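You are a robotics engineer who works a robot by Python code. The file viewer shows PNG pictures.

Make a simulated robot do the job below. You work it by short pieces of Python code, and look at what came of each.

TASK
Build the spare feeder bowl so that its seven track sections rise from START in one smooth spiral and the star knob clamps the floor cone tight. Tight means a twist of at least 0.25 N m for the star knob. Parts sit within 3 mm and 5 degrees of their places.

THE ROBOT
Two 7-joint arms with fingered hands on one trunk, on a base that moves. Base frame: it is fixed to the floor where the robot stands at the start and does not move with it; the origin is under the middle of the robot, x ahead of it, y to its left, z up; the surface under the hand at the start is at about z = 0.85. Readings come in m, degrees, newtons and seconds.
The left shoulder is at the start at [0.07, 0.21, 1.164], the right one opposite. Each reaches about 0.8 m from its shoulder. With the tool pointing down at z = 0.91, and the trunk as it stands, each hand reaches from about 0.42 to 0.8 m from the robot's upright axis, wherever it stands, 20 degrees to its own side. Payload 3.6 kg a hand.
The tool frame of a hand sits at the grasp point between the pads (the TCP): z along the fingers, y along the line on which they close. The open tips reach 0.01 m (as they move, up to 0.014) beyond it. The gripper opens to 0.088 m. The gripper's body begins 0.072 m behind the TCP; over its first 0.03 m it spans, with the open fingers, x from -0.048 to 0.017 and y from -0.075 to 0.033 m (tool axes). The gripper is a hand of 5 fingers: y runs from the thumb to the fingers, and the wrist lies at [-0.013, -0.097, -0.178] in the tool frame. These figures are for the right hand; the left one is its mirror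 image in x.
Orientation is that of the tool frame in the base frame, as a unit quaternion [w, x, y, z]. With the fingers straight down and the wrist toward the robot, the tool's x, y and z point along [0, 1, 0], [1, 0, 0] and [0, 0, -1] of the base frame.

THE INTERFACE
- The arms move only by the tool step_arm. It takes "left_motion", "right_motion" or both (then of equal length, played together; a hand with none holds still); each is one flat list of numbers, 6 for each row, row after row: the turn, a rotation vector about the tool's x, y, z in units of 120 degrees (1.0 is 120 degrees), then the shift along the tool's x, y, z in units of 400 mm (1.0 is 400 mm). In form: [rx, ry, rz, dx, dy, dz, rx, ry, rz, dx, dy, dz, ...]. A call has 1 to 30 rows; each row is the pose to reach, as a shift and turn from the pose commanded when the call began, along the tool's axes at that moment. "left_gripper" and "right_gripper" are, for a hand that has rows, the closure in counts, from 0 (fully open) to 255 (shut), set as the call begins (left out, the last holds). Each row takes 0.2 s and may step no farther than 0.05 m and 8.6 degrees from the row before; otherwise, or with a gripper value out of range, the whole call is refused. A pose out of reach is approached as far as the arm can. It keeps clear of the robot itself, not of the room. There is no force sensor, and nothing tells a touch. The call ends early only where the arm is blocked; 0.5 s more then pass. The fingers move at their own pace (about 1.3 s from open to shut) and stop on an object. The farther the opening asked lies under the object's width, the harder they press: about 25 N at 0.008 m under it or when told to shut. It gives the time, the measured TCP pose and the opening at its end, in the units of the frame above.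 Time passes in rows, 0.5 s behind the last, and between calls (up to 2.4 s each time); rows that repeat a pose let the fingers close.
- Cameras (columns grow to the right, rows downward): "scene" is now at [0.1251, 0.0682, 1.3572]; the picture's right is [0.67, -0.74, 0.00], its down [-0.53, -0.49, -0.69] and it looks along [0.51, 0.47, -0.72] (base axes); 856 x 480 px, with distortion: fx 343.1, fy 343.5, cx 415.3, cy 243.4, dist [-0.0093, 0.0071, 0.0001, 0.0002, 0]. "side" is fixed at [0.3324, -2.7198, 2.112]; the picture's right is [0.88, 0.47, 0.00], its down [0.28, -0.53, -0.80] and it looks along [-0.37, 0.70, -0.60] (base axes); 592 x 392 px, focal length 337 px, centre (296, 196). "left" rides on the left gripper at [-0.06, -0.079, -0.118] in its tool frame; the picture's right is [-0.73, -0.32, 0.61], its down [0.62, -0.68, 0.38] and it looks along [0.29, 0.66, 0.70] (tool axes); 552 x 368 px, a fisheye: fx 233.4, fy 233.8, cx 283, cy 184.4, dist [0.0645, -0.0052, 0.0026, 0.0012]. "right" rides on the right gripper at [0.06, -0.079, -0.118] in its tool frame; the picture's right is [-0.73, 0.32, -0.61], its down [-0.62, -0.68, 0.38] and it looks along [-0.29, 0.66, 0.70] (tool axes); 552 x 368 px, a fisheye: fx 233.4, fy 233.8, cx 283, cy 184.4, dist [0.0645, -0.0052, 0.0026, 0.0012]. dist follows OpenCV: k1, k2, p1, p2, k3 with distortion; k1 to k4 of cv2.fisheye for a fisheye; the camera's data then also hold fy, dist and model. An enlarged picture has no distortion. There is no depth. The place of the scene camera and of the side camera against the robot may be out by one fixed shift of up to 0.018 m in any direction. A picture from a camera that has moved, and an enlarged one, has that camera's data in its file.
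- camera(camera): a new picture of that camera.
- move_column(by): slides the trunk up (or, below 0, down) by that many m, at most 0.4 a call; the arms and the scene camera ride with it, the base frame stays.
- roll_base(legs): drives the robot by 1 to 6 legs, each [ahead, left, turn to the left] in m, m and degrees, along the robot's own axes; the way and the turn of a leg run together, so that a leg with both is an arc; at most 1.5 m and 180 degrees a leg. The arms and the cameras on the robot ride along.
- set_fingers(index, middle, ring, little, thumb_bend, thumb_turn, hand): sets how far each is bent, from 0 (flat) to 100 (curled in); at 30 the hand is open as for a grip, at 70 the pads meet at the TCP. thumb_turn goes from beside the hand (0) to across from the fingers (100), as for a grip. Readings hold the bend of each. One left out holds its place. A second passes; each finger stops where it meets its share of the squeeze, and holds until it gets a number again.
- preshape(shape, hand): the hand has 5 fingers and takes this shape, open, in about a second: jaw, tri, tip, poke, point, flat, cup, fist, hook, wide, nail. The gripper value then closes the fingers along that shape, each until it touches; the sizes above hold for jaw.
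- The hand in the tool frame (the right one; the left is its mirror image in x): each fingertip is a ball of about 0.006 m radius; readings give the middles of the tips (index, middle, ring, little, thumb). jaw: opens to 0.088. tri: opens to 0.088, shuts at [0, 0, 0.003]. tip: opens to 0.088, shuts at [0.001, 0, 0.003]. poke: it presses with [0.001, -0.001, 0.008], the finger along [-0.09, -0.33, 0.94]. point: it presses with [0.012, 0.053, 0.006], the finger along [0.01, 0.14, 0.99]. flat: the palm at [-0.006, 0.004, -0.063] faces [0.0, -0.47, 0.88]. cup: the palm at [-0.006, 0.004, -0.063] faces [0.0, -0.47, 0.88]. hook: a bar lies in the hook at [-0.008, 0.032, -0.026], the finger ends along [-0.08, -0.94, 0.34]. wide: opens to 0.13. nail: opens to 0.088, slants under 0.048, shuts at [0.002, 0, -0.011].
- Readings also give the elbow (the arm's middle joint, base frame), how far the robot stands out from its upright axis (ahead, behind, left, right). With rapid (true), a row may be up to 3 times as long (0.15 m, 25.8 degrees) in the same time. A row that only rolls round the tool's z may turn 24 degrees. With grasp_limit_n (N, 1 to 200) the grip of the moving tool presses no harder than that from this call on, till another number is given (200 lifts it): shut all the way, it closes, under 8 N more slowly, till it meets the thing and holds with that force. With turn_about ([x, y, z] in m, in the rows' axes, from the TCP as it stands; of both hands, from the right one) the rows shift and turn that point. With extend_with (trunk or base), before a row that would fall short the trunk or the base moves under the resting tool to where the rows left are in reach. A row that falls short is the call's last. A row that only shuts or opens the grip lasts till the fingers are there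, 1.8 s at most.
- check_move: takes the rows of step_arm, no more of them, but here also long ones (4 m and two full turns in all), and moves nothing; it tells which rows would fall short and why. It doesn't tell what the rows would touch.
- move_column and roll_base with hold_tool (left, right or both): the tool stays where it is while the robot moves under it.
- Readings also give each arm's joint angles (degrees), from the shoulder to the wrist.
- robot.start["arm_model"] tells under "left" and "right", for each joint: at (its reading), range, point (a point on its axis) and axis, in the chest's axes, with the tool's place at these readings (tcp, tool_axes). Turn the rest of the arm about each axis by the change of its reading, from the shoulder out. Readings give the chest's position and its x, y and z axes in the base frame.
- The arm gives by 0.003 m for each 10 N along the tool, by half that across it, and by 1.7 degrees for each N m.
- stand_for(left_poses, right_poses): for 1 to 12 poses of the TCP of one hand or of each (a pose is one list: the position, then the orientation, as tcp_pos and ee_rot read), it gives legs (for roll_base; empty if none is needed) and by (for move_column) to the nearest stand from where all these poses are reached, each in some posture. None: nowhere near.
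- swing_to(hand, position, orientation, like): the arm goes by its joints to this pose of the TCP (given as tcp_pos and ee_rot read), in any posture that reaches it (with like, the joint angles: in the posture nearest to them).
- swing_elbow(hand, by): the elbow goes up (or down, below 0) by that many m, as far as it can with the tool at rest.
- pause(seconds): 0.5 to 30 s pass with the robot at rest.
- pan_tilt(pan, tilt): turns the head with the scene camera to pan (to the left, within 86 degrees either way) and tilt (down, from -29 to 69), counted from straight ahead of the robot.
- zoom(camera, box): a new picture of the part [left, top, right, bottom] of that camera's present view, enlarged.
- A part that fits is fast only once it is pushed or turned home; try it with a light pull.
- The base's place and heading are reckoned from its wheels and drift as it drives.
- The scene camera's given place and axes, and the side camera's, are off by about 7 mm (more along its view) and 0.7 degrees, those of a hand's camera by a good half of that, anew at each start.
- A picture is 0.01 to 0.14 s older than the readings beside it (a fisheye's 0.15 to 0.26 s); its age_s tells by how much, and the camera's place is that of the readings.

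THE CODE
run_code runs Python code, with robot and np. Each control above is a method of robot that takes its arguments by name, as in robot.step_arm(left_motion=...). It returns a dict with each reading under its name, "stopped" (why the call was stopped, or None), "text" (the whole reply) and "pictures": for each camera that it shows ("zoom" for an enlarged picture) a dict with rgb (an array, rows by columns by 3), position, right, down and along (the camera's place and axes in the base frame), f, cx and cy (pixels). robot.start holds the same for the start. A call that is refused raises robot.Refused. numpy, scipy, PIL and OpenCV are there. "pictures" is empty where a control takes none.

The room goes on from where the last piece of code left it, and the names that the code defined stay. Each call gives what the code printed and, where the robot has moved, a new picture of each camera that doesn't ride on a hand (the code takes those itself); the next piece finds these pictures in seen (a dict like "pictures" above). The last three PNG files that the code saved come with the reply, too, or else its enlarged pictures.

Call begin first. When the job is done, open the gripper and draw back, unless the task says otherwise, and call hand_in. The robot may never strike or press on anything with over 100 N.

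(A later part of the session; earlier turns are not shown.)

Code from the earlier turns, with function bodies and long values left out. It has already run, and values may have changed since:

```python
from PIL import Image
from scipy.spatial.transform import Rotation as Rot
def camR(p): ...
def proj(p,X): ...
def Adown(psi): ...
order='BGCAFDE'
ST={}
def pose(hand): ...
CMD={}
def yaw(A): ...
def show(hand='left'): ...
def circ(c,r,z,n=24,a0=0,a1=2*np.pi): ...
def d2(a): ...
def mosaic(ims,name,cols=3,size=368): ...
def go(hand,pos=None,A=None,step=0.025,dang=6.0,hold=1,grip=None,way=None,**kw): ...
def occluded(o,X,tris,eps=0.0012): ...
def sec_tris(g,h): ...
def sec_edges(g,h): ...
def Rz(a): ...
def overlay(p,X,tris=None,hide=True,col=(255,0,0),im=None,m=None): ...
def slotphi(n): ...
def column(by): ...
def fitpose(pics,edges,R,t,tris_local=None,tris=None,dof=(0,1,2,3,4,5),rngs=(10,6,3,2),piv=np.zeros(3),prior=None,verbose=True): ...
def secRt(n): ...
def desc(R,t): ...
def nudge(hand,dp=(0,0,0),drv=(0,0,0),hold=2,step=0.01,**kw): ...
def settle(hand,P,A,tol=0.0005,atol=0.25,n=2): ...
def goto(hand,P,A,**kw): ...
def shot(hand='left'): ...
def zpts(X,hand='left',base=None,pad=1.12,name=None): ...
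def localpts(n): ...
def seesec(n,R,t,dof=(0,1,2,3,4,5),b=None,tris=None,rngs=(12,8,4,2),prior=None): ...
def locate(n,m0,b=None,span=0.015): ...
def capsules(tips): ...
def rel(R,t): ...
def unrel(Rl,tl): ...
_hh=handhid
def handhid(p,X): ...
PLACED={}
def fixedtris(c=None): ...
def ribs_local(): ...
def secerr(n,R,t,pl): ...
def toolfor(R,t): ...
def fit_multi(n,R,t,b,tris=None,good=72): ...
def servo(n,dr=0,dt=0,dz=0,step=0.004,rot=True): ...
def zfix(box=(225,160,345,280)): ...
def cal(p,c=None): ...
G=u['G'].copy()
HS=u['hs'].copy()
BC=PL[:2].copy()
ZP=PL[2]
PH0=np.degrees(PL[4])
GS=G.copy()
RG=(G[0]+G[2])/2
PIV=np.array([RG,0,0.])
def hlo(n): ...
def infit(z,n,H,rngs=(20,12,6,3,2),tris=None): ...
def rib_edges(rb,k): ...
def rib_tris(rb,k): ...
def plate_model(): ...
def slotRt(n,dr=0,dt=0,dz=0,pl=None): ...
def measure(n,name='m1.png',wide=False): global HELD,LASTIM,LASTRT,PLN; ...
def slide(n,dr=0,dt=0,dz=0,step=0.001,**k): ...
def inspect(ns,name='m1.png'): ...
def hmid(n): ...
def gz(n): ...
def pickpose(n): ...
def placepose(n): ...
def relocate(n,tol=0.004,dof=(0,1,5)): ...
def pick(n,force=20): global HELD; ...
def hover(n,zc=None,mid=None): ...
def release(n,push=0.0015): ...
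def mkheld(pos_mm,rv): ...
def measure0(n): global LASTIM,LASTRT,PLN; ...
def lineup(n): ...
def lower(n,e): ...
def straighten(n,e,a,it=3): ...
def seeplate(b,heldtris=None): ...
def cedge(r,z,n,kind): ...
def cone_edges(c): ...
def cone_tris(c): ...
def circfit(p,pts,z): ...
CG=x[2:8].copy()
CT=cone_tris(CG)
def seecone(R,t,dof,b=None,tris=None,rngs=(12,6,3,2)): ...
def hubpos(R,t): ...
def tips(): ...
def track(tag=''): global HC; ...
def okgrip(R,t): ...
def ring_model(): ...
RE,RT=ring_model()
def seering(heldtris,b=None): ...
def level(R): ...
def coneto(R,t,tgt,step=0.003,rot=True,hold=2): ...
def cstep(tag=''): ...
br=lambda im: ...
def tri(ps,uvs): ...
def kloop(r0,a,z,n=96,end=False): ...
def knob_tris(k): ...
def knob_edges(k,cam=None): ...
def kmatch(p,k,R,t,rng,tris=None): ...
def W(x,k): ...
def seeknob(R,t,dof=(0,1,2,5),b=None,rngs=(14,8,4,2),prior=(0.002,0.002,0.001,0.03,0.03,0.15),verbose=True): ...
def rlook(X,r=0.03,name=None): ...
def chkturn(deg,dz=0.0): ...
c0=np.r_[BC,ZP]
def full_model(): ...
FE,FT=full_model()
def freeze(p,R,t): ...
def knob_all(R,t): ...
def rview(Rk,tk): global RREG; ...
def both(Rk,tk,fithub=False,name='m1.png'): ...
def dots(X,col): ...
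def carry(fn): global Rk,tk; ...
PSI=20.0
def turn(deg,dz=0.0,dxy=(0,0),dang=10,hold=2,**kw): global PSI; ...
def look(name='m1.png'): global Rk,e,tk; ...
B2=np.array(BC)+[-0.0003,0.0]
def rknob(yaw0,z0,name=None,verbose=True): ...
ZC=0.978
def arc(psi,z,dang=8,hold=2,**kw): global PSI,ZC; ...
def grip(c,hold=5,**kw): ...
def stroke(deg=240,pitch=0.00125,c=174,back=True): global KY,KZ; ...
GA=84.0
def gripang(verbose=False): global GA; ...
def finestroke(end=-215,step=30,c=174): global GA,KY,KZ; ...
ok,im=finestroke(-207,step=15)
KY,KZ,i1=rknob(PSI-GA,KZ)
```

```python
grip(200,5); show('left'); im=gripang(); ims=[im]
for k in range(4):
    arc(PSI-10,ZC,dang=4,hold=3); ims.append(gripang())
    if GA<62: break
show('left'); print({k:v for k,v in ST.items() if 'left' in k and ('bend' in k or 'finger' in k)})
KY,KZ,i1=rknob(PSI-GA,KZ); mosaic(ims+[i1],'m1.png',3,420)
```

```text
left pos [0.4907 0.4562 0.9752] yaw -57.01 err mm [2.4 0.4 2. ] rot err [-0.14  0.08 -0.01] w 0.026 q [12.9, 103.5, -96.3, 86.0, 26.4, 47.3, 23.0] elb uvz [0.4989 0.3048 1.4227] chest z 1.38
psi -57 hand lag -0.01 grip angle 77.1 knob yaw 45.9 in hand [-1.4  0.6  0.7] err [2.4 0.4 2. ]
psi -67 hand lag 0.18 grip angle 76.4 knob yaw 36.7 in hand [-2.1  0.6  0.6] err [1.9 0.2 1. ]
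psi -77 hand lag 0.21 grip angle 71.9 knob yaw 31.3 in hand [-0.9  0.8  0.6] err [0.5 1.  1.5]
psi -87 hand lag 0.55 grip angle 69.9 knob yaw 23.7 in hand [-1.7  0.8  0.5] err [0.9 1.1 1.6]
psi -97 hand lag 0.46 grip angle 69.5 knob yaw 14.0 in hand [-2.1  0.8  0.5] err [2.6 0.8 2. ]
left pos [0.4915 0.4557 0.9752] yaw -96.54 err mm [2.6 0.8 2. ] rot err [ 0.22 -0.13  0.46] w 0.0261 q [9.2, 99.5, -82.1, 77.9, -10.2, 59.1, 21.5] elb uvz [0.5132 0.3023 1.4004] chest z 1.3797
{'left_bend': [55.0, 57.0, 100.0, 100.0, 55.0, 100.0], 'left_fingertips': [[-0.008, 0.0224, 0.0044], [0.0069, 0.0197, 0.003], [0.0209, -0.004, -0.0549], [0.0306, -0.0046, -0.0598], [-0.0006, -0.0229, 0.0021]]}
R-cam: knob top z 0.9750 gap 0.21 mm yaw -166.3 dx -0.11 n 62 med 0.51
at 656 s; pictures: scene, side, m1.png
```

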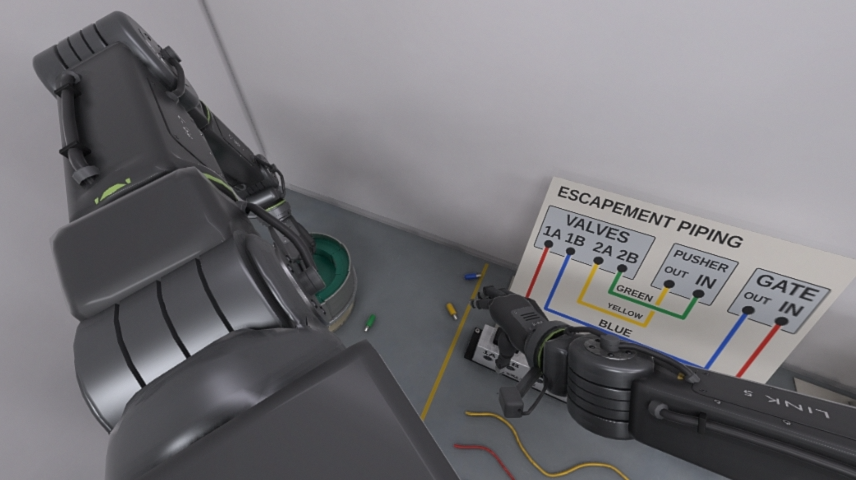

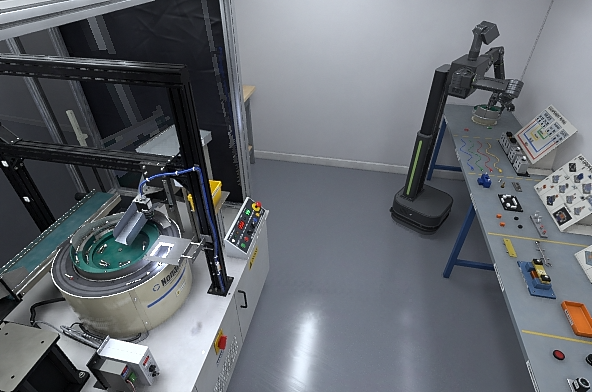

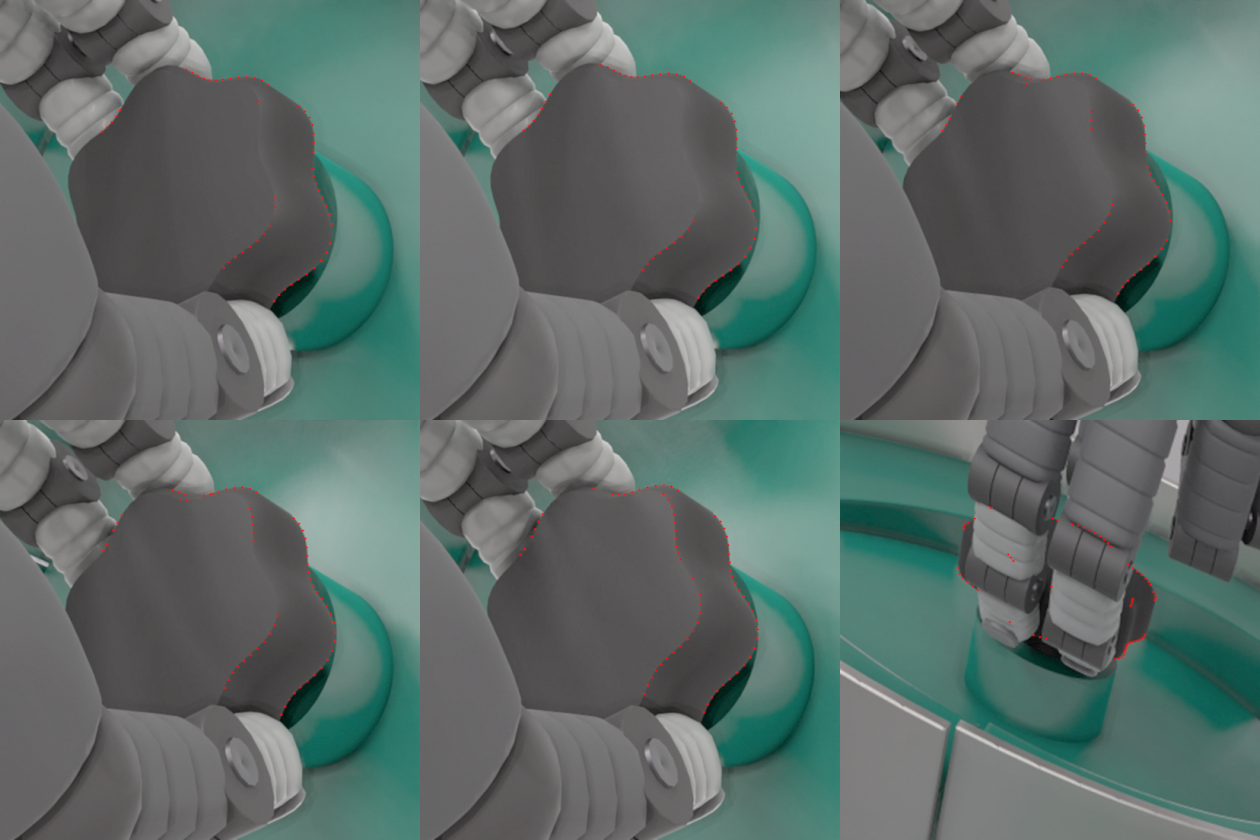

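```python
ims=[]
for k in range(3):
    arc(PSI-10,ZC,dang=4,hold=3); ims.append(gripang())
    if GA<58: break
show('left')
mosaic(ims,'m1.png',3,420)
```

```text
psi -107 hand lag 0.79 grip angle 69.1 knob yaw 4.7 in hand [-1.7  0.6  0.5] err [2.1 0.5 1.9]
psi -117 hand lag -0.54 grip angle 69.8 knob yaw 52.7 in hand [-1.5  2.   0.5] err [ 5.5 -4.   1.8]
psi -127 hand lag -0.09 grip angle 67.6 knob yaw 45.3 in hand [-1.9  2.1  0.8] err [ 6.6 -5.7  2.8]
left pos [0.4954 0.4485 0.976 ] yaw -127.09 err mm [ 6.6 -5.7  2.8] rot err [-0.29 -0.14 -0.09] w 0.021 q [9.2, 97.2, -72.6, 79.1, -36.8, 66.1, 16.9] elb uvz [0.5175 0.2957 1.3893] chest z 1.3813
at 661 s; pictures: scene, side, m1.png
```

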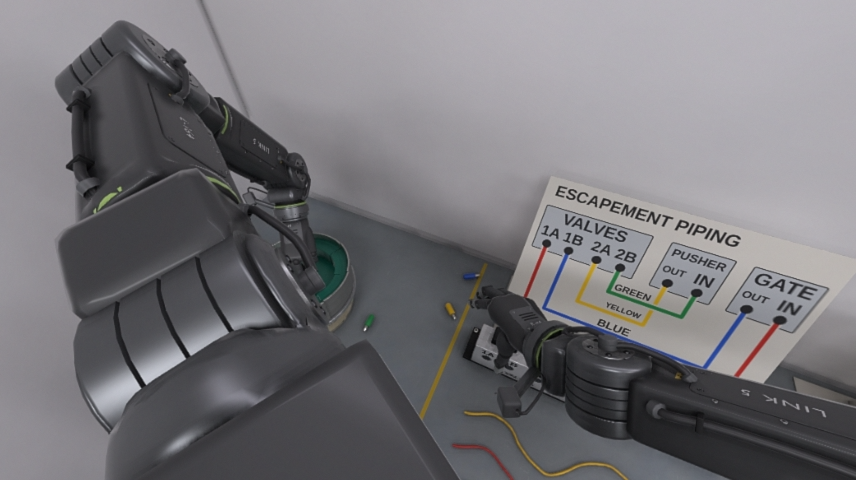

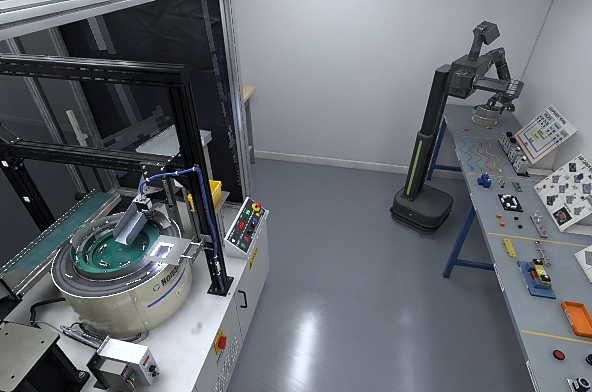

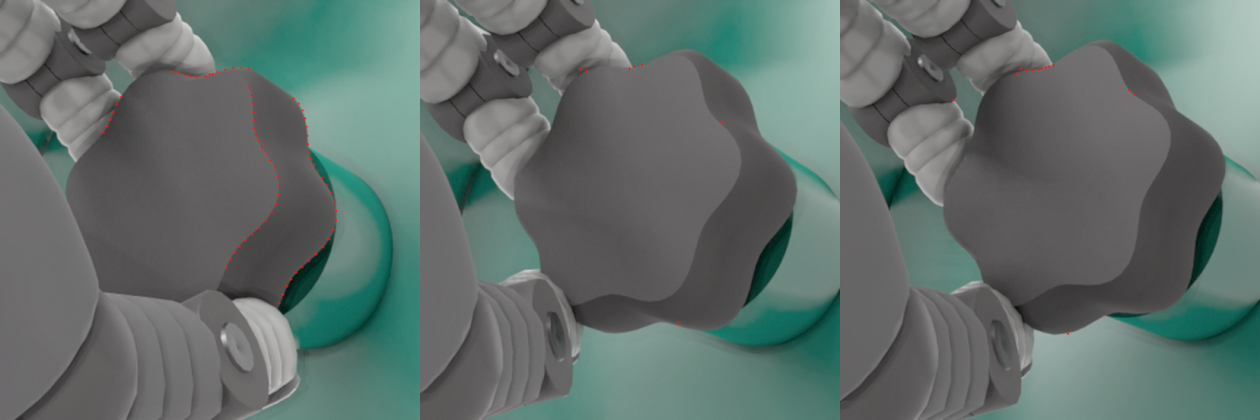

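```python
grip(70,7); show('left')
arc(-150,ZC+0.002,dang=6); show('left')
res=[]
for y0 in (4,-16,24):
    res.append(rknob(y0,0.975))
T,Am=pose('left'); R_,t_,i3=seeknob(Rz(np.radians(res[0][0]+120)),np.r_[0.4885,0.455,0.9742],dof=(0,1,2,5))
mosaic([res[0][2],i3],'m1.png',2,552)
```

```text
left pos [0.4902 0.455  0.9739] yaw -127.09 err mm [1.4 0.8 0.7] rot err [ 0.11 -0.04 -0.09] w 0.0649 q [9.1, 97.3, -72.8, 78.9, -37.1, 66.1, 17.1] elb uvz [0.5164 0.2997 1.3926] chest z 1.3804
left pos [0.4902 0.4556 0.9757] yaw -150.41 err mm [1.7 2.  0.5] rot err [ 0.14 -0.21 -0.41] w 0.0649 q [9.3, 96.9, -67.8, 84.2, -55.8, 69.3, 12.1] elb uvz [0.5218 0.3004 1.388 ] chest z 1.3803
R-cam: knob top z 0.9739 gap -0.85 mm yaw 1.2 dx -0.03 n 120 med 0.42
R-cam: knob top z 0.9740 gap -0.79 mm yaw 1.1 dx -0.01 n 110 med 0.46
R-cam: knob top z 0.9751 gap 0.33 mm yaw 13.9 dx -0.41 n 38 med 0.75
knob top [0.4887 0.4556 0.9734] yaw 121.4 tilt [0. 0.] in hand [-0.7  1.4  2.3] n 95 med 0.51
at 664 s; pictures: scene, side, m1.png
```

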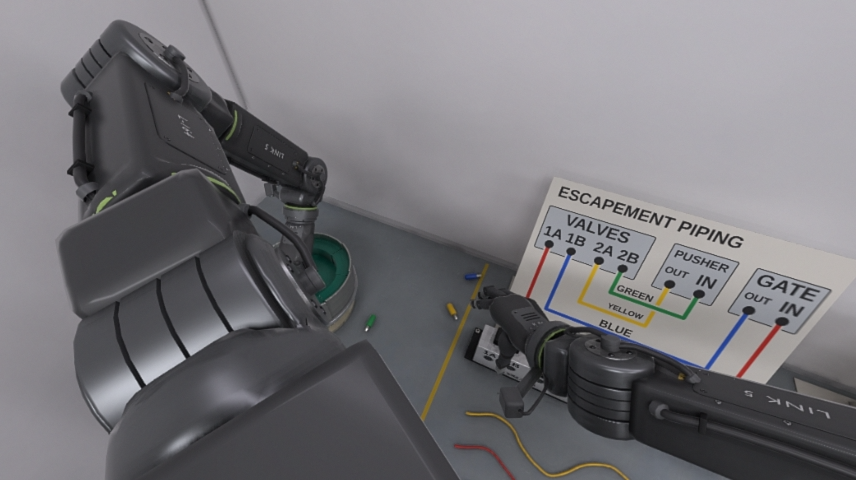

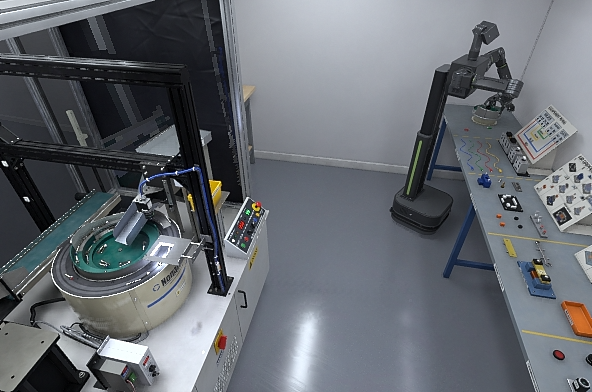

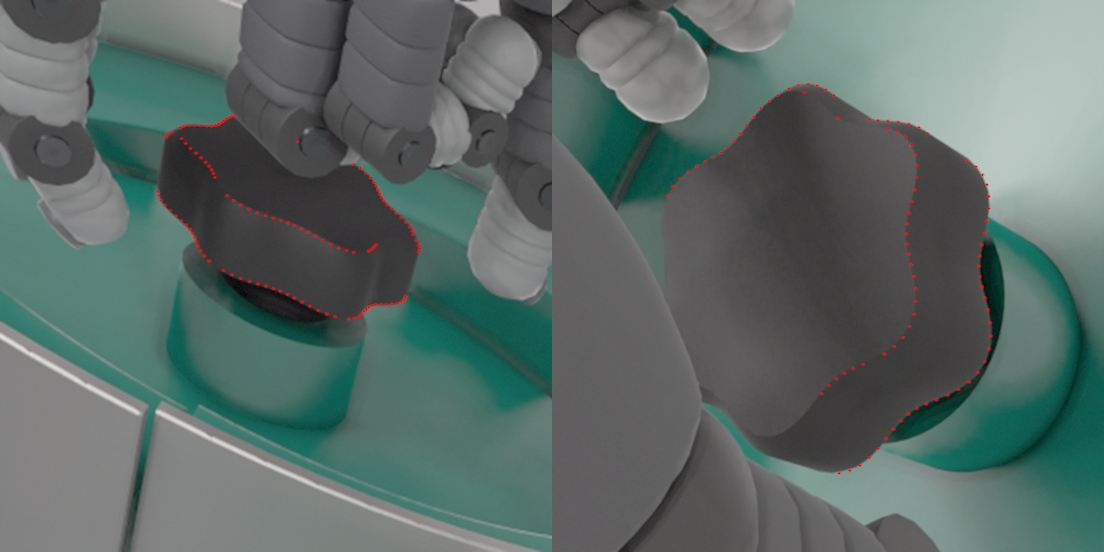

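```python
def lagread():
    T,Am=pose('left'); return (yaw(Am)-PSI+180)%360-180
z0=0.9728
arc(-149,z0,dang=4)
base_l=[]
for k in range(10):
    arc(PSI-1.6,z0,dang=4,hold=2); base_l.append(lagread())
print('open',np.round(base_l,2),'mean %.2f'%np.mean(base_l))
arc(-151,z0,dang=4); GA=88; gripang()
grip(195,6); gripang(); ld=[]
for k in range(10):
    arc(PSI-1.6,z0,dang=4,hold=2); im=gripang(); ld.append(lagread())
    if GA<72 or np.abs((pose('left')[0]-CMD['left'][0])[:2]).max()>0.004: break
mosaic([im],'m1.png',1,480)
```

```text
open [ 0.09 -0.06  0.04  0.05  0.    0.04  0.15 -0.13 -0.02  0.11] mean 0.03
psi -151 hand lag -0.34 grip angle 86.0 knob yaw 2.6 in hand [-1.3  1.8 -0.2] err [3.2 0.5 1. ]
psi -151 hand lag -0.49 grip angle 86.3 knob yaw 2.2 in hand [-1.5  1.3 -0.1] err [ 3.  -0.   0.8]
psi -153 hand lag 0.08 grip angle 85.3 knob yaw 2.2 in hand [-1.5  1.1 -0.1] err [ 1.5  0.1 -0.1]
psi -154 hand lag -0.22 grip angle 83.8 knob yaw 1.8 in hand [-1.6  1.1  0.1] err [ 1.5 -0.2  0. ]
psi -156 hand lag 0.30 grip angle 82.2 knob yaw 2.3 in hand [-2.1  0.8 -0.1] err [ 2.4 -0.1  1.2]
psi -157 hand lag 0.08 grip angle 80.4 knob yaw 2.3 in hand [-2.1  0.9 -0.1] err [ 2.5 -0.2  1.1]
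psi -159 hand lag 0.51 grip angle 79.5 knob yaw 2.0 in hand [-2.5  0.8 -0.2] err [ 2.7 -0.6  1.1]
psi -161 hand lag 0.55 grip angle 78.0 knob yaw 2.0 in hand [-2.8  1.1 -0.1] err [ 1.5 -1.4  1.1]
psi -162 hand lag 0.59 grip angle 76.8 knob yaw 1.6 in hand [-2.5  0.9 -0.1] err [ 1.2 -1.3  1.2]
psi -164 hand lag 0.63 grip angle 75.1 knob yaw 1.8 in hand [-2.5  1.   0. ] err [ 1.2 -1.4  1.2]
psi -165 hand lag 0.84 grip angle 74.2 knob yaw 1.3 in hand [-2.9  1.  -0. ] err [ 1.4 -1.8  1.2]
psi -167 hand lag 0.65 grip angle 72.4 knob yaw 1.2 in hand [-2.4  1.1 -0. ] err [ 1.2 -1.5  1.2]
at 685 s; pictures: scene, side, m1.png
```

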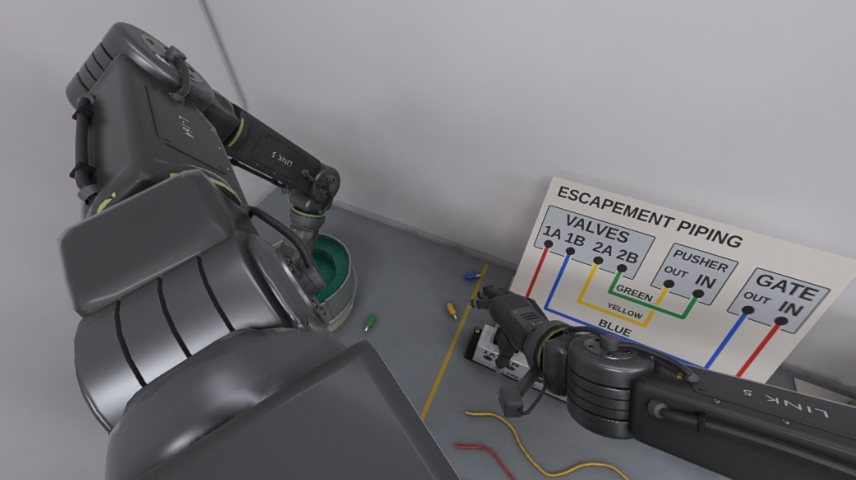

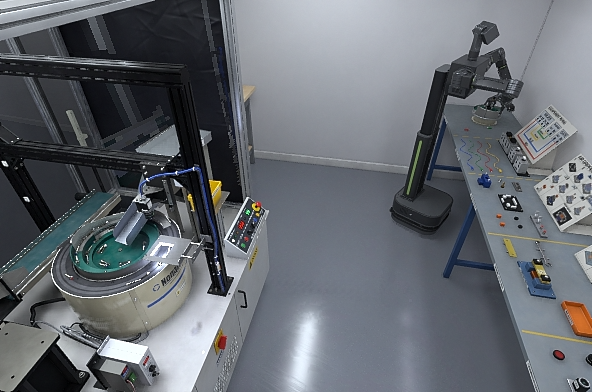

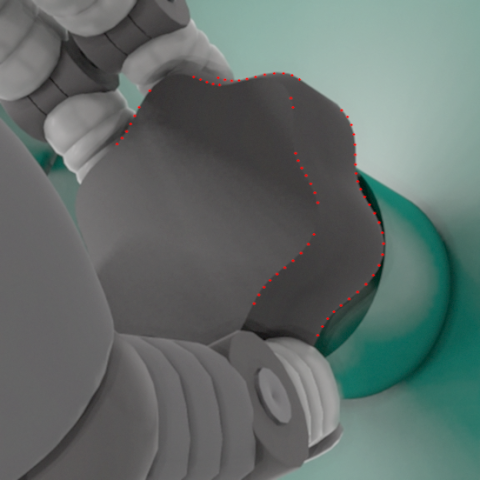

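```python
grip(70,7); show('left')
nudge('left',(0,0,0.075),step=0.01); ZC+=0.075; show('left')
KY,KZ,i1=rknob(1.2,0.9745)
R0=Rz(np.radians(KY)); t0=np.r_[B2,KZ]; qr=rview(R0,t0)
i2=br(overlay(qr,FE[0]+c0,np.concatenate([knob_all(R0,t0),FT+c0]),col=(0,0,255)))
z=rlook(np.r_[BC,ZP+0.04],0.125)
mosaic([i1,i2,br(z['rgb'])],'m1.png',3,552)
```

```text
left pos [0.4902 0.4542 0.9734] yaw -167.09 err mm [2.  0.9 0.6] rot err [ 0.25 -0.05 -0.09] w 0.0637 q [8.5, 96.5, -65.1, 88.9, -68.6, 70.5, 8.3] elb uvz [0.5212 0.2945 1.3904] chest z 1.3809
left pos [0.4897 0.4544 1.0476] yaw -167.09 err mm [ 1.5  1.1 -0.2] rot err [ 0.25 -0.05 -0.09] w 0.0637 q [10.5, 108.8, -64.2, 98.0, -63.2, 73.7, 7.3] elb uvz [0.5054 0.2933 1.4571] chest z 1.3778
R-cam: knob top z 0.9752 gap 0.42 mm yaw 1.0 dx -0.03 n 132 med 0.46
at 690 s; pictures: scene, side, m1.png
```

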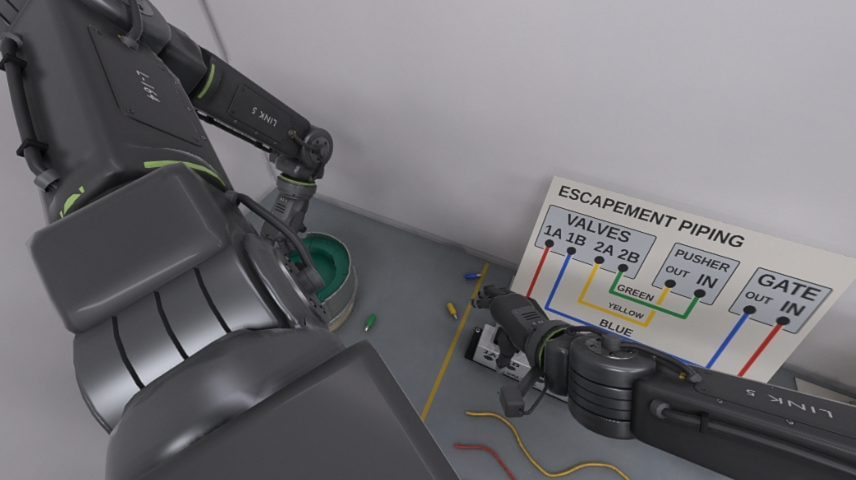

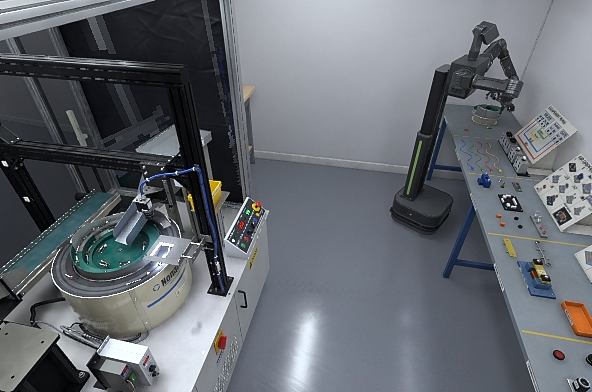

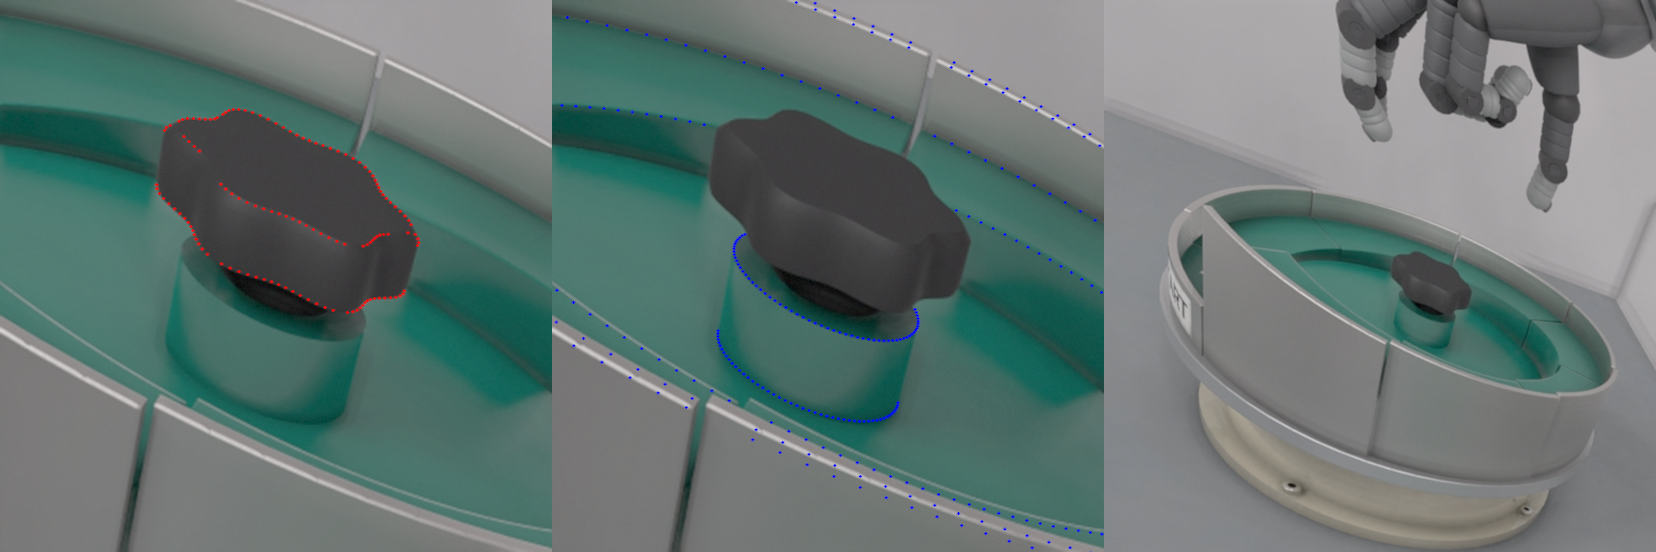

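```python
arc(-60,ZC+0.02,dang=8); show('left')
print(PLACED)
b=shot(); z=zpts(np.vstack([circ(BC,0.125,ZP),circ(BC,0.115,ZP+0.075)]),base=b,pad=1.02)
Image.fromarray(np.array(br(z['rgb']))).save('m2.png')
try: inspect(list(PLACED),name=None)
except Exception as ex: print('insp',ex)
```

```text
left pos [0.4893 0.4576 1.0695] yaw -60.20 err mm [0.9 1.9 1.7] rot err [ 0.33  0.09 -0.2 ] w 0.0637 q [20.2, 119.7, -94.4, 96.3, 11.3, 50.5, 35.1] elb uvz [0.4615 0.3002 1.4944] chest z 1.3776
{'B': True, 'G': True, 'C': True, 'A': True, 'F': True, 'D': True, 'E': True}
  plate offset mm [0.18 0.08 0.02] pics 7
  fit n 115 med px 0.52 inl 0.70 sd(mm,mrad) [ 0.1   0.15  0.42 12.47  3.79  2.01]
B error: radial 1.09 tang(ccw) 0.77 height -1.05 mm | roll 1.94 pitch -0.68 yaw 0.52 deg
  fit n 94 med px 0.70 inl 0.63 sd(mm,mrad) [ 0.12  0.37  0.66 11.86  4.84  1.71]
G error: radial 1.06 tang(ccw) 1.46 height -0.47 mm | roll -0.31 pitch -3.18 yaw -0.51 deg
  fit n 128 med px 0.38 inl 0.89 sd(mm,mrad) [0.19 0.36 0.44 9.19 3.34 3.23]
C error: radial 1.13 tang(ccw) 1.46 height 0.37 mm | roll -0.77 pitch -0.51 yaw 0.45 deg
  fit n 44 med px 0.29 inl 0.86 sd(mm,mrad) [ 0.72  0.53  0.97 10.26  8.26  6.49]
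A error: radial 0.97 tang(ccw) 1.88 height -0.52 mm | roll 0.21 pitch -0.68 yaw -0.44 deg
  fit n 103 med px 0.28 inl 0.88 sd(mm,mrad) [0.6  0.3  0.54 6.46 4.42 5.85]
F error: radial -0.89 tang(ccw) 1.15 height -1.27 mm | roll 0.16 pitch 1.30 yaw -1.60 deg
  fit n 135 med px 0.29 inl 0.87 sd(mm,mrad) [0.28 0.36 0.36 5.36 3.08 3.64]
D error: radial 1.96 tang(ccw) 3.17 height -1.02 mm | roll 1.74 pitch -2.93 yaw 0.45 deg
  fit n 162 med px 0.35 inl 0.79 sd(mm,mrad) [0.16 0.25 0.3  3.17 2.04 1.69]
E error: radial 0.28 tang(ccw) 2.10 height -2.08 mm | roll 0.36 pitch -0.34 yaw -0.17 deg
at 693 s; pictures: scene, side, m2.png
```

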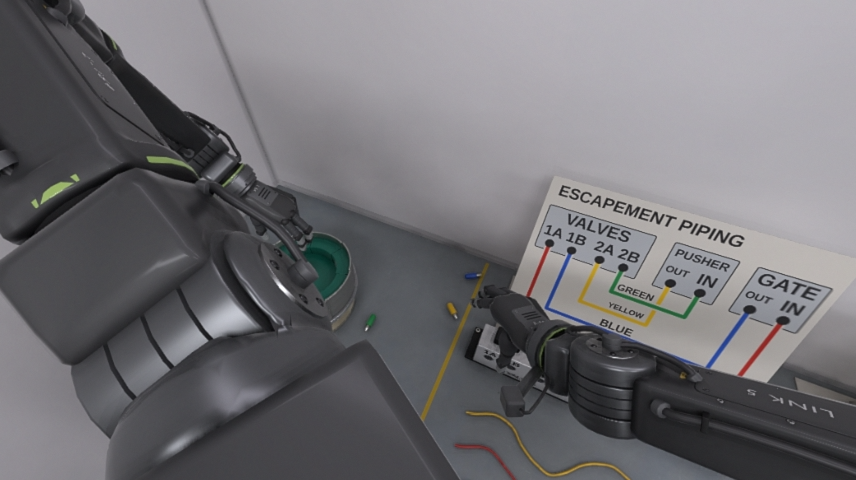

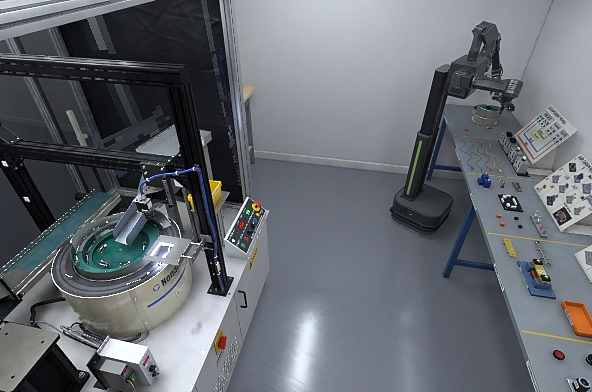

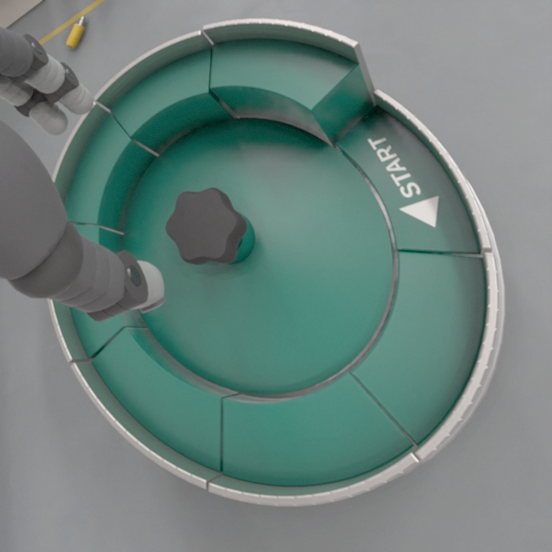

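```python
EXTRA=np.concatenate([knob_all(Rz(np.radians(1.0)),np.r_[B2,0.9752]),CT+c0])
def ringview():
    b=shot(); c=np.r_[BC,ZP]; q=cal(b); pics={}; T=np.concatenate([RT+c,EXTRA])
    for k in range(8):
        a=np.radians(PH0-45*k); h=0.012 if k==0 else hlo(order[k-1])+0.0035
        X=np.vstack([circ(BC,r,ZP+z,9,a-0.42,a+0.42) for r,z in((0.078,h+0.002),(0.105,h+0.002),(0.11,h+0.018))])
        cc=(X-q['position'])@camR(q); n=cc[:,:2]/np.maximum(cc[:,2:],1e-3); uv=proj(q,X)
        vis=(np.abs(n).max(1)<1.9)&(cc[:,2]>0.02)&(uv[:,1]<364)&(uv[:,0]<548)&~_hh(b,X)&~occluded(q['position'],X,T)
        if vis.sum()>=10: p=zpts(X[vis],base=b,pad=1.25); p['usegreen']=False; pics[k]=p
    R,t=fitpose(list(pics.values()),RE,np.eye(3),c,RT,EXTRA,rngs=(12,6,3,2),prior=[0.002]*3+[0.006]*3,verbose=True)
    print('  view',PSI,'pics',list(pics),'ring pose',np.round((t-c)*1000,1),np.round(np.degrees(Rot.from_matrix(R).as_rotvec()),2))
    return pics,R,t
VW=[]
for ps in(-150,-90,-30,25):
    arc(ps,ZC,dang=8,hold=3); VW.append(ringview())
show('left')
```

```text
fit n 646 med px 0.70 inl 0.64 sd(mm,mrad) [0.02 0.02 0.06 0.7  0.7  4.73]
  view -150 pics [0, 1, 2, 3, 4, 5, 7] ring pose [-0.  -0.  -0.8] [0.41 0.32 0.09]
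  fit n 712 med px 0.75 inl 0.62 sd(mm,mrad) [0.02 0.01 0.06 0.69 0.86 5.61]
  view -90 pics [0, 1, 2, 3, 4, 6, 7] ring pose [ 0.1  1.1 -0.5] [0.31 0.11 0.26]
  fit n 696 med px 0.70 inl 0.67 sd(mm,mrad) [0.01 0.02 0.06 0.64 0.74 5.92]
  view -30 pics [0, 1, 2, 3, 5, 6, 7] ring pose [0.2 0.7 0.1] [-0.26  0.24  0.02]
  fit n 754 med px 0.75 inl 0.65 sd(mm,mrad) [0.01 0.02 0.06 0.56 0.56 5.75]
  view 25 pics [0, 1, 3, 4, 5, 6, 7] ring pose [0.2 1.1 0.4] [0.12 0.16 0.39]
left pos [0.4886 0.457  1.0705] yaw 24.91 err mm [2.2 1.3 2.7] rot err [ 0.07 -0.32 -0.09] w 0.0637 q [79.7, 144.8, -117.2, 126.6, 45.5, -26.5, 45.2] elb uvz [0.2553 0.3234 1.4056] chest z 1.3784
at 703 s; pictures: scene, side, 1611_zoom.png, 1612_zoom.png, 1613_zoom.png
```

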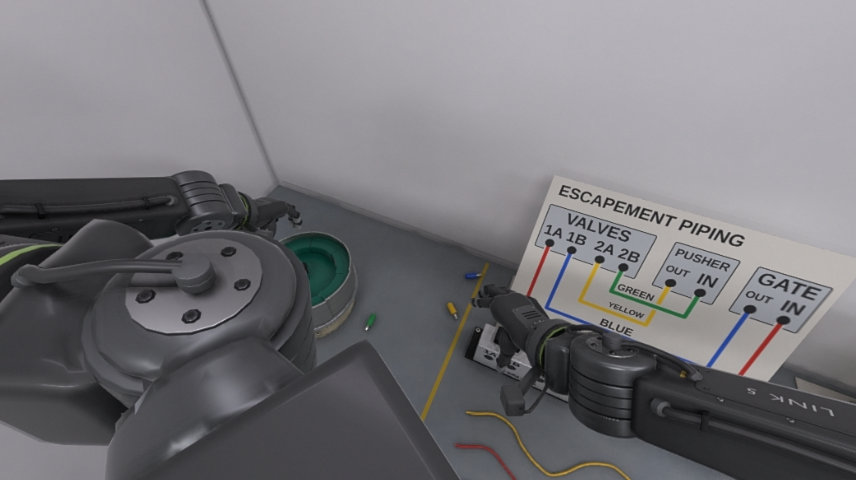

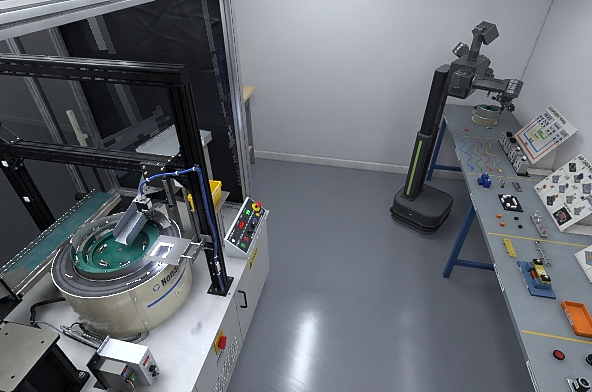

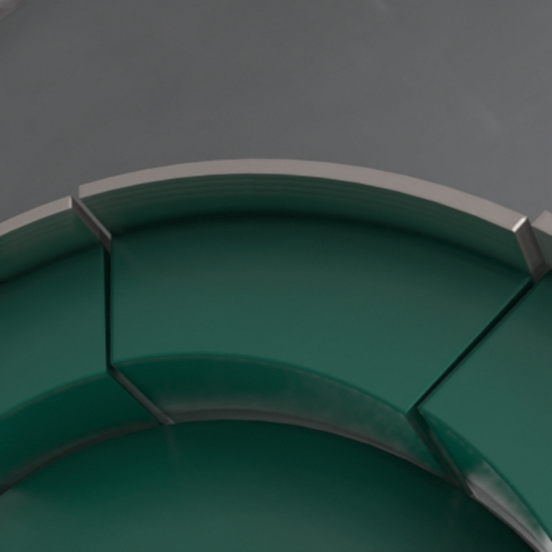

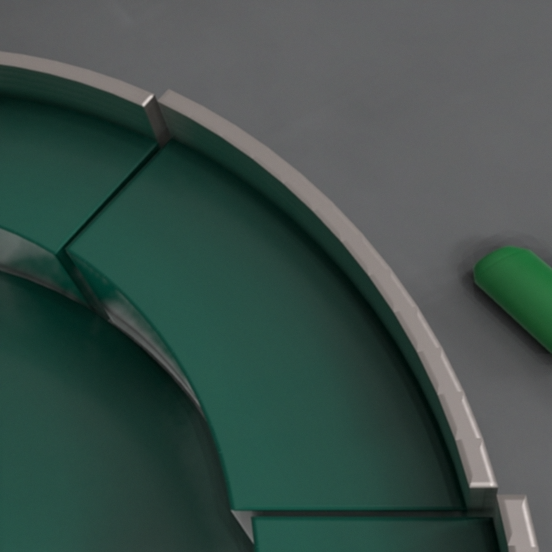

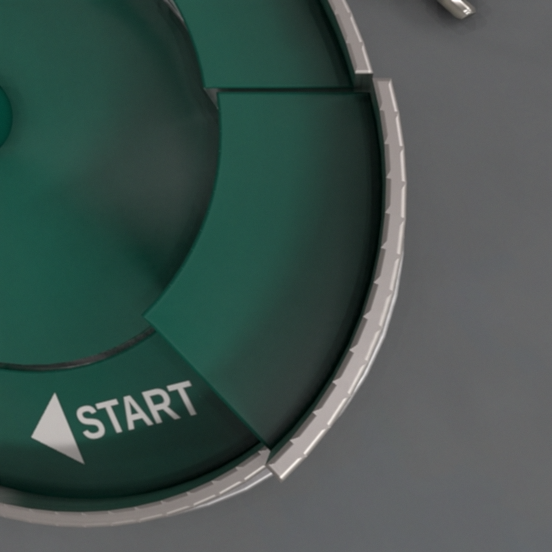

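```python
names=['START']+list(order); print(names, G, GS, HS)
def model(k):
    if k==0: return sec_edges(GS,HS[0]),sec_tris(GS,HS[0]),Rz(np.radians(PH0))
    n=order[k-1]; return sec_edges(G,hlo(n)),sec_tris(G,hlo(n)),Rz(np.radians(slotphi(n)))
MD=[model(k) for k in range(8)]; SP=[(m[2].copy(),c0.copy()) for m in MD]; VP=[(R,t) for _,R,t in VW]
for it in range(3):
    FZ=[{k:freeze(p,*vp) for k,p in v[0].items()} for v,vp in zip(VW,VP)]
    for k in range(8):
        pics=[f[k] for f in FZ if k in f]; oth=np.concatenate([EXTRA]+[MD[j][1]@SP[j][0].T+SP[j][1] for j in range(8) if j!=k])
        SP[k]=fitpose(pics,MD[k][0],*SP[k],MD[k][1],oth,piv=PIV,rngs=(10,5,2) if it==0 else (4,2),prior=[0.002]*3+[0.02]*3,verbose=(it==2))
        if it==2:
            Rd=MD[k][2]; R,t=SP[k]; e_=Rd.T@(t+R@PIV-c0-Rd@PIV); a=np.degrees(Rot.from_matrix(Rd.T@R).as_rotvec())
            print(names[k],'views',len(pics),'radial %.2f tang %.2f height %.2f | roll %.2f pitch %.2f yaw %.2f'%(*(e_*1000),*a))
    if it<2:
        Eall=tuple(np.concatenate(x) for x in zip(*[(MD[k][0][0]@SP[k][0].T+SP[k][1]-c0,MD[k][0][1]@SP[k][0].T,MD[k][0][2]) for k in range(8)]))
        Tall=np.concatenate([MD[k][1]@SP[k][0].T+SP[k][1]-c0 for k in range(8)])
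        VP=[fitpose(list(v[0].values()),Eall,*vp,Tall,EXTRA,rngs=(4,2),prior=[0.001]*3+[0.004]*3,verbose=False) for v,vp in zip(VW,VP)]
```

```text
['START', 'B', 'G', 'C', 'A', 'F', 'D', 'E'] [0.0775 0.1074 0.1104 0.3865 0.007  0.0161] [0.0775 0.1074 0.1104 0.3865 0.     0.0161] [ 0.0113 -0.0002]
  fit n 504 med px 0.44 inl 0.80 sd(mm,mrad) [0.03 0.04 0.05 1.78 1.34 0.51]
START views 4 radial -0.18 tang -0.25 height 0.47 | roll 0.19 pitch -0.08 yaw -0.43
  fit n 544 med px 0.45 inl 0.83 sd(mm,mrad) [0.03 0.03 0.05 1.54 1.21 0.49]
B views 4 radial 0.12 tang 0.01 height -0.42 | roll -0.02 pitch 0.33 yaw 0.15
  fit n 389 med px 0.41 inl 0.86 sd(mm,mrad) [0.04 0.06 0.07 2.25 1.3  0.47]
G views 3 radial -0.39 tang 0.04 height -0.44 | roll -0.62 pitch 0.64 yaw 0.58
  fit n 389 med px 0.32 inl 0.87 sd(mm,mrad) [0.05 0.05 0.04 1.42 1.31 0.49]
C views 4 radial -0.26 tang 0.19 height -0.31 | roll -0.41 pitch 0.33 yaw 0.42
  fit n 379 med px 0.44 inl 0.82 sd(mm,mrad) [0.06 0.06 0.04 1.44 1.32 0.64]
A views 3 radial -0.09 tang -0.32 height 0.14 | roll -0.54 pitch 0.06 yaw -1.26
  fit n 398 med px 0.39 inl 0.79 sd(mm,mrad) [0.08 0.07 0.05 1.32 1.57 0.74]
F views 3 radial 0.16 tang -0.41 height 0.56 | roll -0.19 pitch -0.43 yaw -1.89
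  fit n 407 med px 0.50 inl 0.81 sd(mm,mrad) [0.07 0.07 0.04 1.16 1.28 0.63]
D views 3 radial -0.37 tang -0.28 height 0.52 | roll -0.02 pitch 0.01 yaw -2.19
  fit n 498 med px 0.52 inl 0.76 sd(mm,mrad) [0.07 0.07 0.04 1.15 1.14 0.59]
E views 4 radial -0.31 tang -0.15 height 0.24 | roll 0.08 pitch 0.57 yaw -1.51
at 703 s; pictures: none, as the robot has not moved
```

```python
print(RG,CG,[(n,round(gz(n),4),round(slotphi(n)%360,1)) for n in order]); print(tips(),ST['left_grip_width'])
```

```text
0.0939463917108761 [0.0754 0.0125 0.015  0.0209 0.0386 0.0045] [('B', 0.0175, np.float64(151.7)), ('G', 0.0175, np.float64(106.7)), ('C', 0.0232, np.float64(61.7)), ('A', 0.0303, np.float64(16.7)), ('F', 0.0373, np.float64(331.7)), ('D', 0.0444, np.float64(286.7)), ('E', 0.0514, np.float64(241.7))]
[[-6.7, 38.4, 4.4], [8.0, 37.9, 3.2], [20.8, -5.4, -46.9], [30.8, -6.9, -51.9], [-0.4, -38.5, 2.3]] 0.0637
at 703 s; pictures: none, as the robot has not moved
```

```python
def secnow(k,name=None):
    b=shot(); q=cal(b); pics={}; T=np.concatenate([RT+c0,EXTRA])
    for j in range(8):
        a=np.radians(PH0-45*j); h=0.012 if j==0 else hlo(order[j-1])+0.0035
        X=np.vstack([circ(BC,r,ZP+z,9,a-0.42,a+0.42) for r,z in((0.078,h-0.008),(0.078,h+0.002),(0.105,h+0.002),(0.11,h+0.018))])
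        cc=(X-q['position'])@camR(q); n=cc[:,:2]/np.maximum(cc[:,2:],1e-3); uv=proj(q,X)
        vis=(np.abs(n).max(1)<1.9)&(cc[:,2]>0.02)&(uv[:,1]<364)&(uv[:,0]<548)&~_hh(b,X)&~occluded(q['position'],X,T)
        if vis.sum()>=8 or j==k: p=zpts(X[vis] if j!=k else X,base=b,pad=1.2); p['usegreen']=False; pics[j]=p
    o=[j for j in range(8) if j!=k]
    Eo=tuple(np.concatenate(x) for x in zip(*[(MD[j][0][0]@SP[j][0].T+SP[j][1]-c0,MD[j][0][1]@SP[j][0].T,MD[j][0][2]) for j in o]))
    To=np.concatenate([MD[j][1]@SP[j][0].T+SP[j][1]-c0 for j in o]); Tk=MD[k][1]@SP[k][0].T+SP[k][1]
    R,t=fitpose([pics[j] for j in pics if j!=k],Eo,np.eye(3),c0,To,np.concatenate([EXTRA,Tk]),rngs=(14,8,4,2),prior=[0.0005]*3+[0.001]*3,verbose=False)
    p=pics[k]; oth=np.concatenate([To@R.T+t,EXTRA])
    Rs,ts=fitpose([p],MD[k][0],R@SP[k][0],R@(SP[k][1]-c0)+t,MD[k][1],oth,piv=PIV,rngs=(12,6,3,2),prior=[0.001,0.001,0.0002,0.005,0.002,0.02],verbose=False)
    im=br(overlay(p,MD[k][0][0]@Rs.T+ts,np.concatenate([oth,MD[k][1]@Rs.T+ts])))
    Rn,tn=R.T@Rs,R.T@(ts-t)+c0; Rd=MD[k][2]; e_=Rd.T@(tn+Rn@PIV-c0-Rd@PIV); a=np.degrees(Rot.from_matrix(Rd.T@Rn).as_rotvec())
    Tt,Am=pose('left'); F=np.array(ST['left_fingertips'])[[0,1,4]]@Am.T+Tt; rr=np.linalg.norm((F-t)[:,:2],axis=1)
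    print(names[k],'radial %.2f tang %.2f h %.2f | roll %.2f pitch %.2f yaw %.2f'%(*(e_*1000),*a),'| finger gap mm',np.round((rr[:2]-0.0065-0.1104)*1000,1),'thumb gap %.1f'%((0.0775-rr[2]-0.0065)*1000),'reg',np.round((t-c0)*1000,1),len(pics))
    return (Rn,tn),e_,a,im,(rr[:2]-0.0065-0.1104).min()
def phi_of(k): return (PH0-45*k+180)%360-180
def astride(k,off=3.5):
    global PHK
    n=order[k-1]; PHK=phi_of(k)+off; P=np.r_[BC+0.0939*d2(PHK),ZP+gz(n)]-[0.0012,0.0008,0.001]; p,A0=CMD['left']; zc=1.045
    way=[(np.r_[p[:2],max(zc,p[2])],A0),(np.r_[P[:2],zc],Adown(PHK))]
    go('left',way=way,step=0.015,dang=6,grip=105,hold=2); show('left')
    go('left',np.r_[P[:2],ZP+gz(n)+0.04],step=0.008,hold=2); o=secnow(k); return P,o
P,o=astride(6); mosaic([o[3]],'m1.png',1,552)
```

```text
left pos [0.5205 0.3666 1.0455] yaw -70.19 err mm [1.3 0.7 0.5] rot err [ 0.13 -0.09 -0.35] w 0.0513 q [13.0, 117.2, -80.9, 109.8, 5.2, 37.3, 37.7] elb uvz [0.4837 0.2919 1.4902] chest z 1.3773
D radial -0.58 tang -0.39 h 0.59 | roll -0.22 pitch -0.05 yaw -2.26 | finger gap mm [10.2 10.3] thumb gap 9.0 reg [ 1.7  1.1 -1.3] 5
at 709 s; pictures: scene, side, m1.png
```

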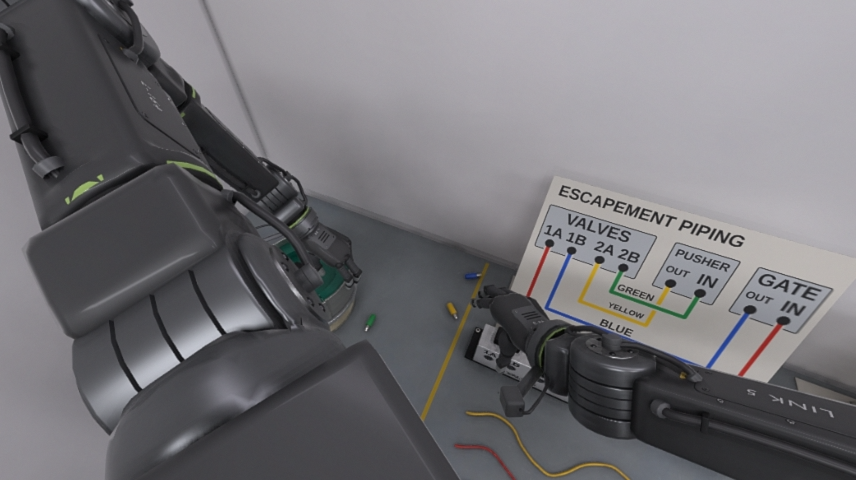

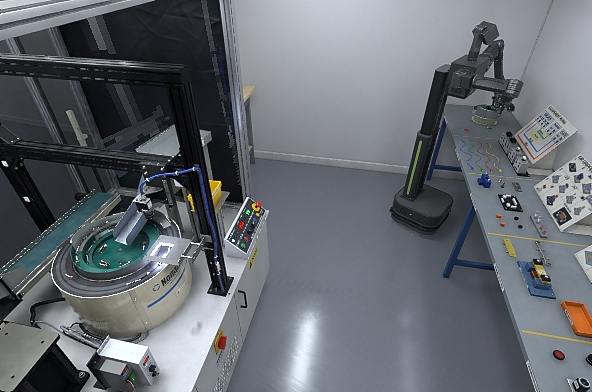

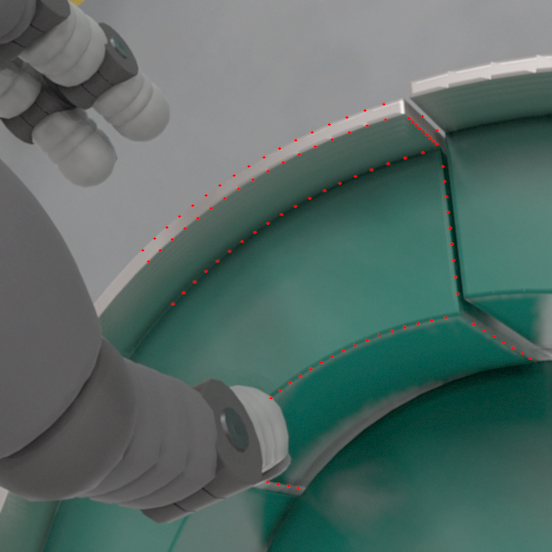

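```python
def square(k,P,maxover=0.0022):
    go('left',P,step=0.006,hold=2); o=secnow(k); ims=[o[3]]; u=np.r_[d2(PHK),0]
    nudge('left',-u*(o[4]-0.002),step=0.002,hold=3); o=secnow(k); trav=o[4]
    while trav>-maxover and o[2][2]<-0.75 and abs(o[2][1])<1.5:
        nudge('left',-u*0.0007,step=0.001,hold=2); trav-=0.0007; o=secnow(k)
    ims.append(o[3]); return o,ims
o,ims=square(6,P); mosaic(ims,'m1.png',2,552)
```

```text
D radial -0.89 tang -0.14 h 0.70 | roll -0.04 pitch 0.02 yaw -1.96 | finger gap mm [ 9.8 10. ] thumb gap 9.3 reg [1.1 0.3 0.6] 4
D radial -1.49 tang -0.62 h 0.93 | roll -0.11 pitch 0.00 yaw -2.33 | finger gap mm [2.5 2.7] thumb gap 16.7 reg [ 1.3  1.1 -1.6] 5
D radial -1.74 tang -0.77 h 0.88 | roll -0.21 pitch 0.03 yaw -1.51 | finger gap mm [0.7 0.8] thumb gap 18.5 reg [ 1.7  1.  -0. ] 5
D radial -1.43 tang -0.20 h 0.84 | roll -0.14 pitch -0.03 yaw -1.03 | finger gap mm [0.6 0.7] thumb gap 18.7 reg [1.6 1.4 0.1] 5
D radial -1.34 tang -0.34 h 0.80 | roll -0.04 pitch 0.02 yaw -1.11 | finger gap mm [0.2 0.4] thumb gap 19.0 reg [-0.1 -0.4  0.1] 5
D radial -1.27 tang -0.30 h 0.80 | roll -0.01 pitch 0.02 yaw -1.10 | finger gap mm [-0.2 -0. ] thumb gap 19.4 reg [-0.1 -0.4  0.2] 5
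D radial -1.27 tang -0.34 h 0.84 | roll -0.06 pitch 0.02 yaw -1.18 | finger gap mm [-0.4 -0.3] thumb gap 19.6 reg [ 0.2 -0.7 -0. ] 5
D radial -1.60 tang -0.04 h 0.93 | roll -0.08 pitch -0.02 yaw -0.95 | finger gap mm [-1.3 -1.1] thumb gap 20.5 reg [-0.1  0.7 -1. ] 5
D radial -1.35 tang -0.37 h 0.76 | roll -0.03 pitch 0.03 yaw -1.09 | finger gap mm [-2.  -1.5] thumb gap 20.8 reg [-1.   0.9 -0.5] 5
at 718 s; pictures: scene, side, m1.png
```

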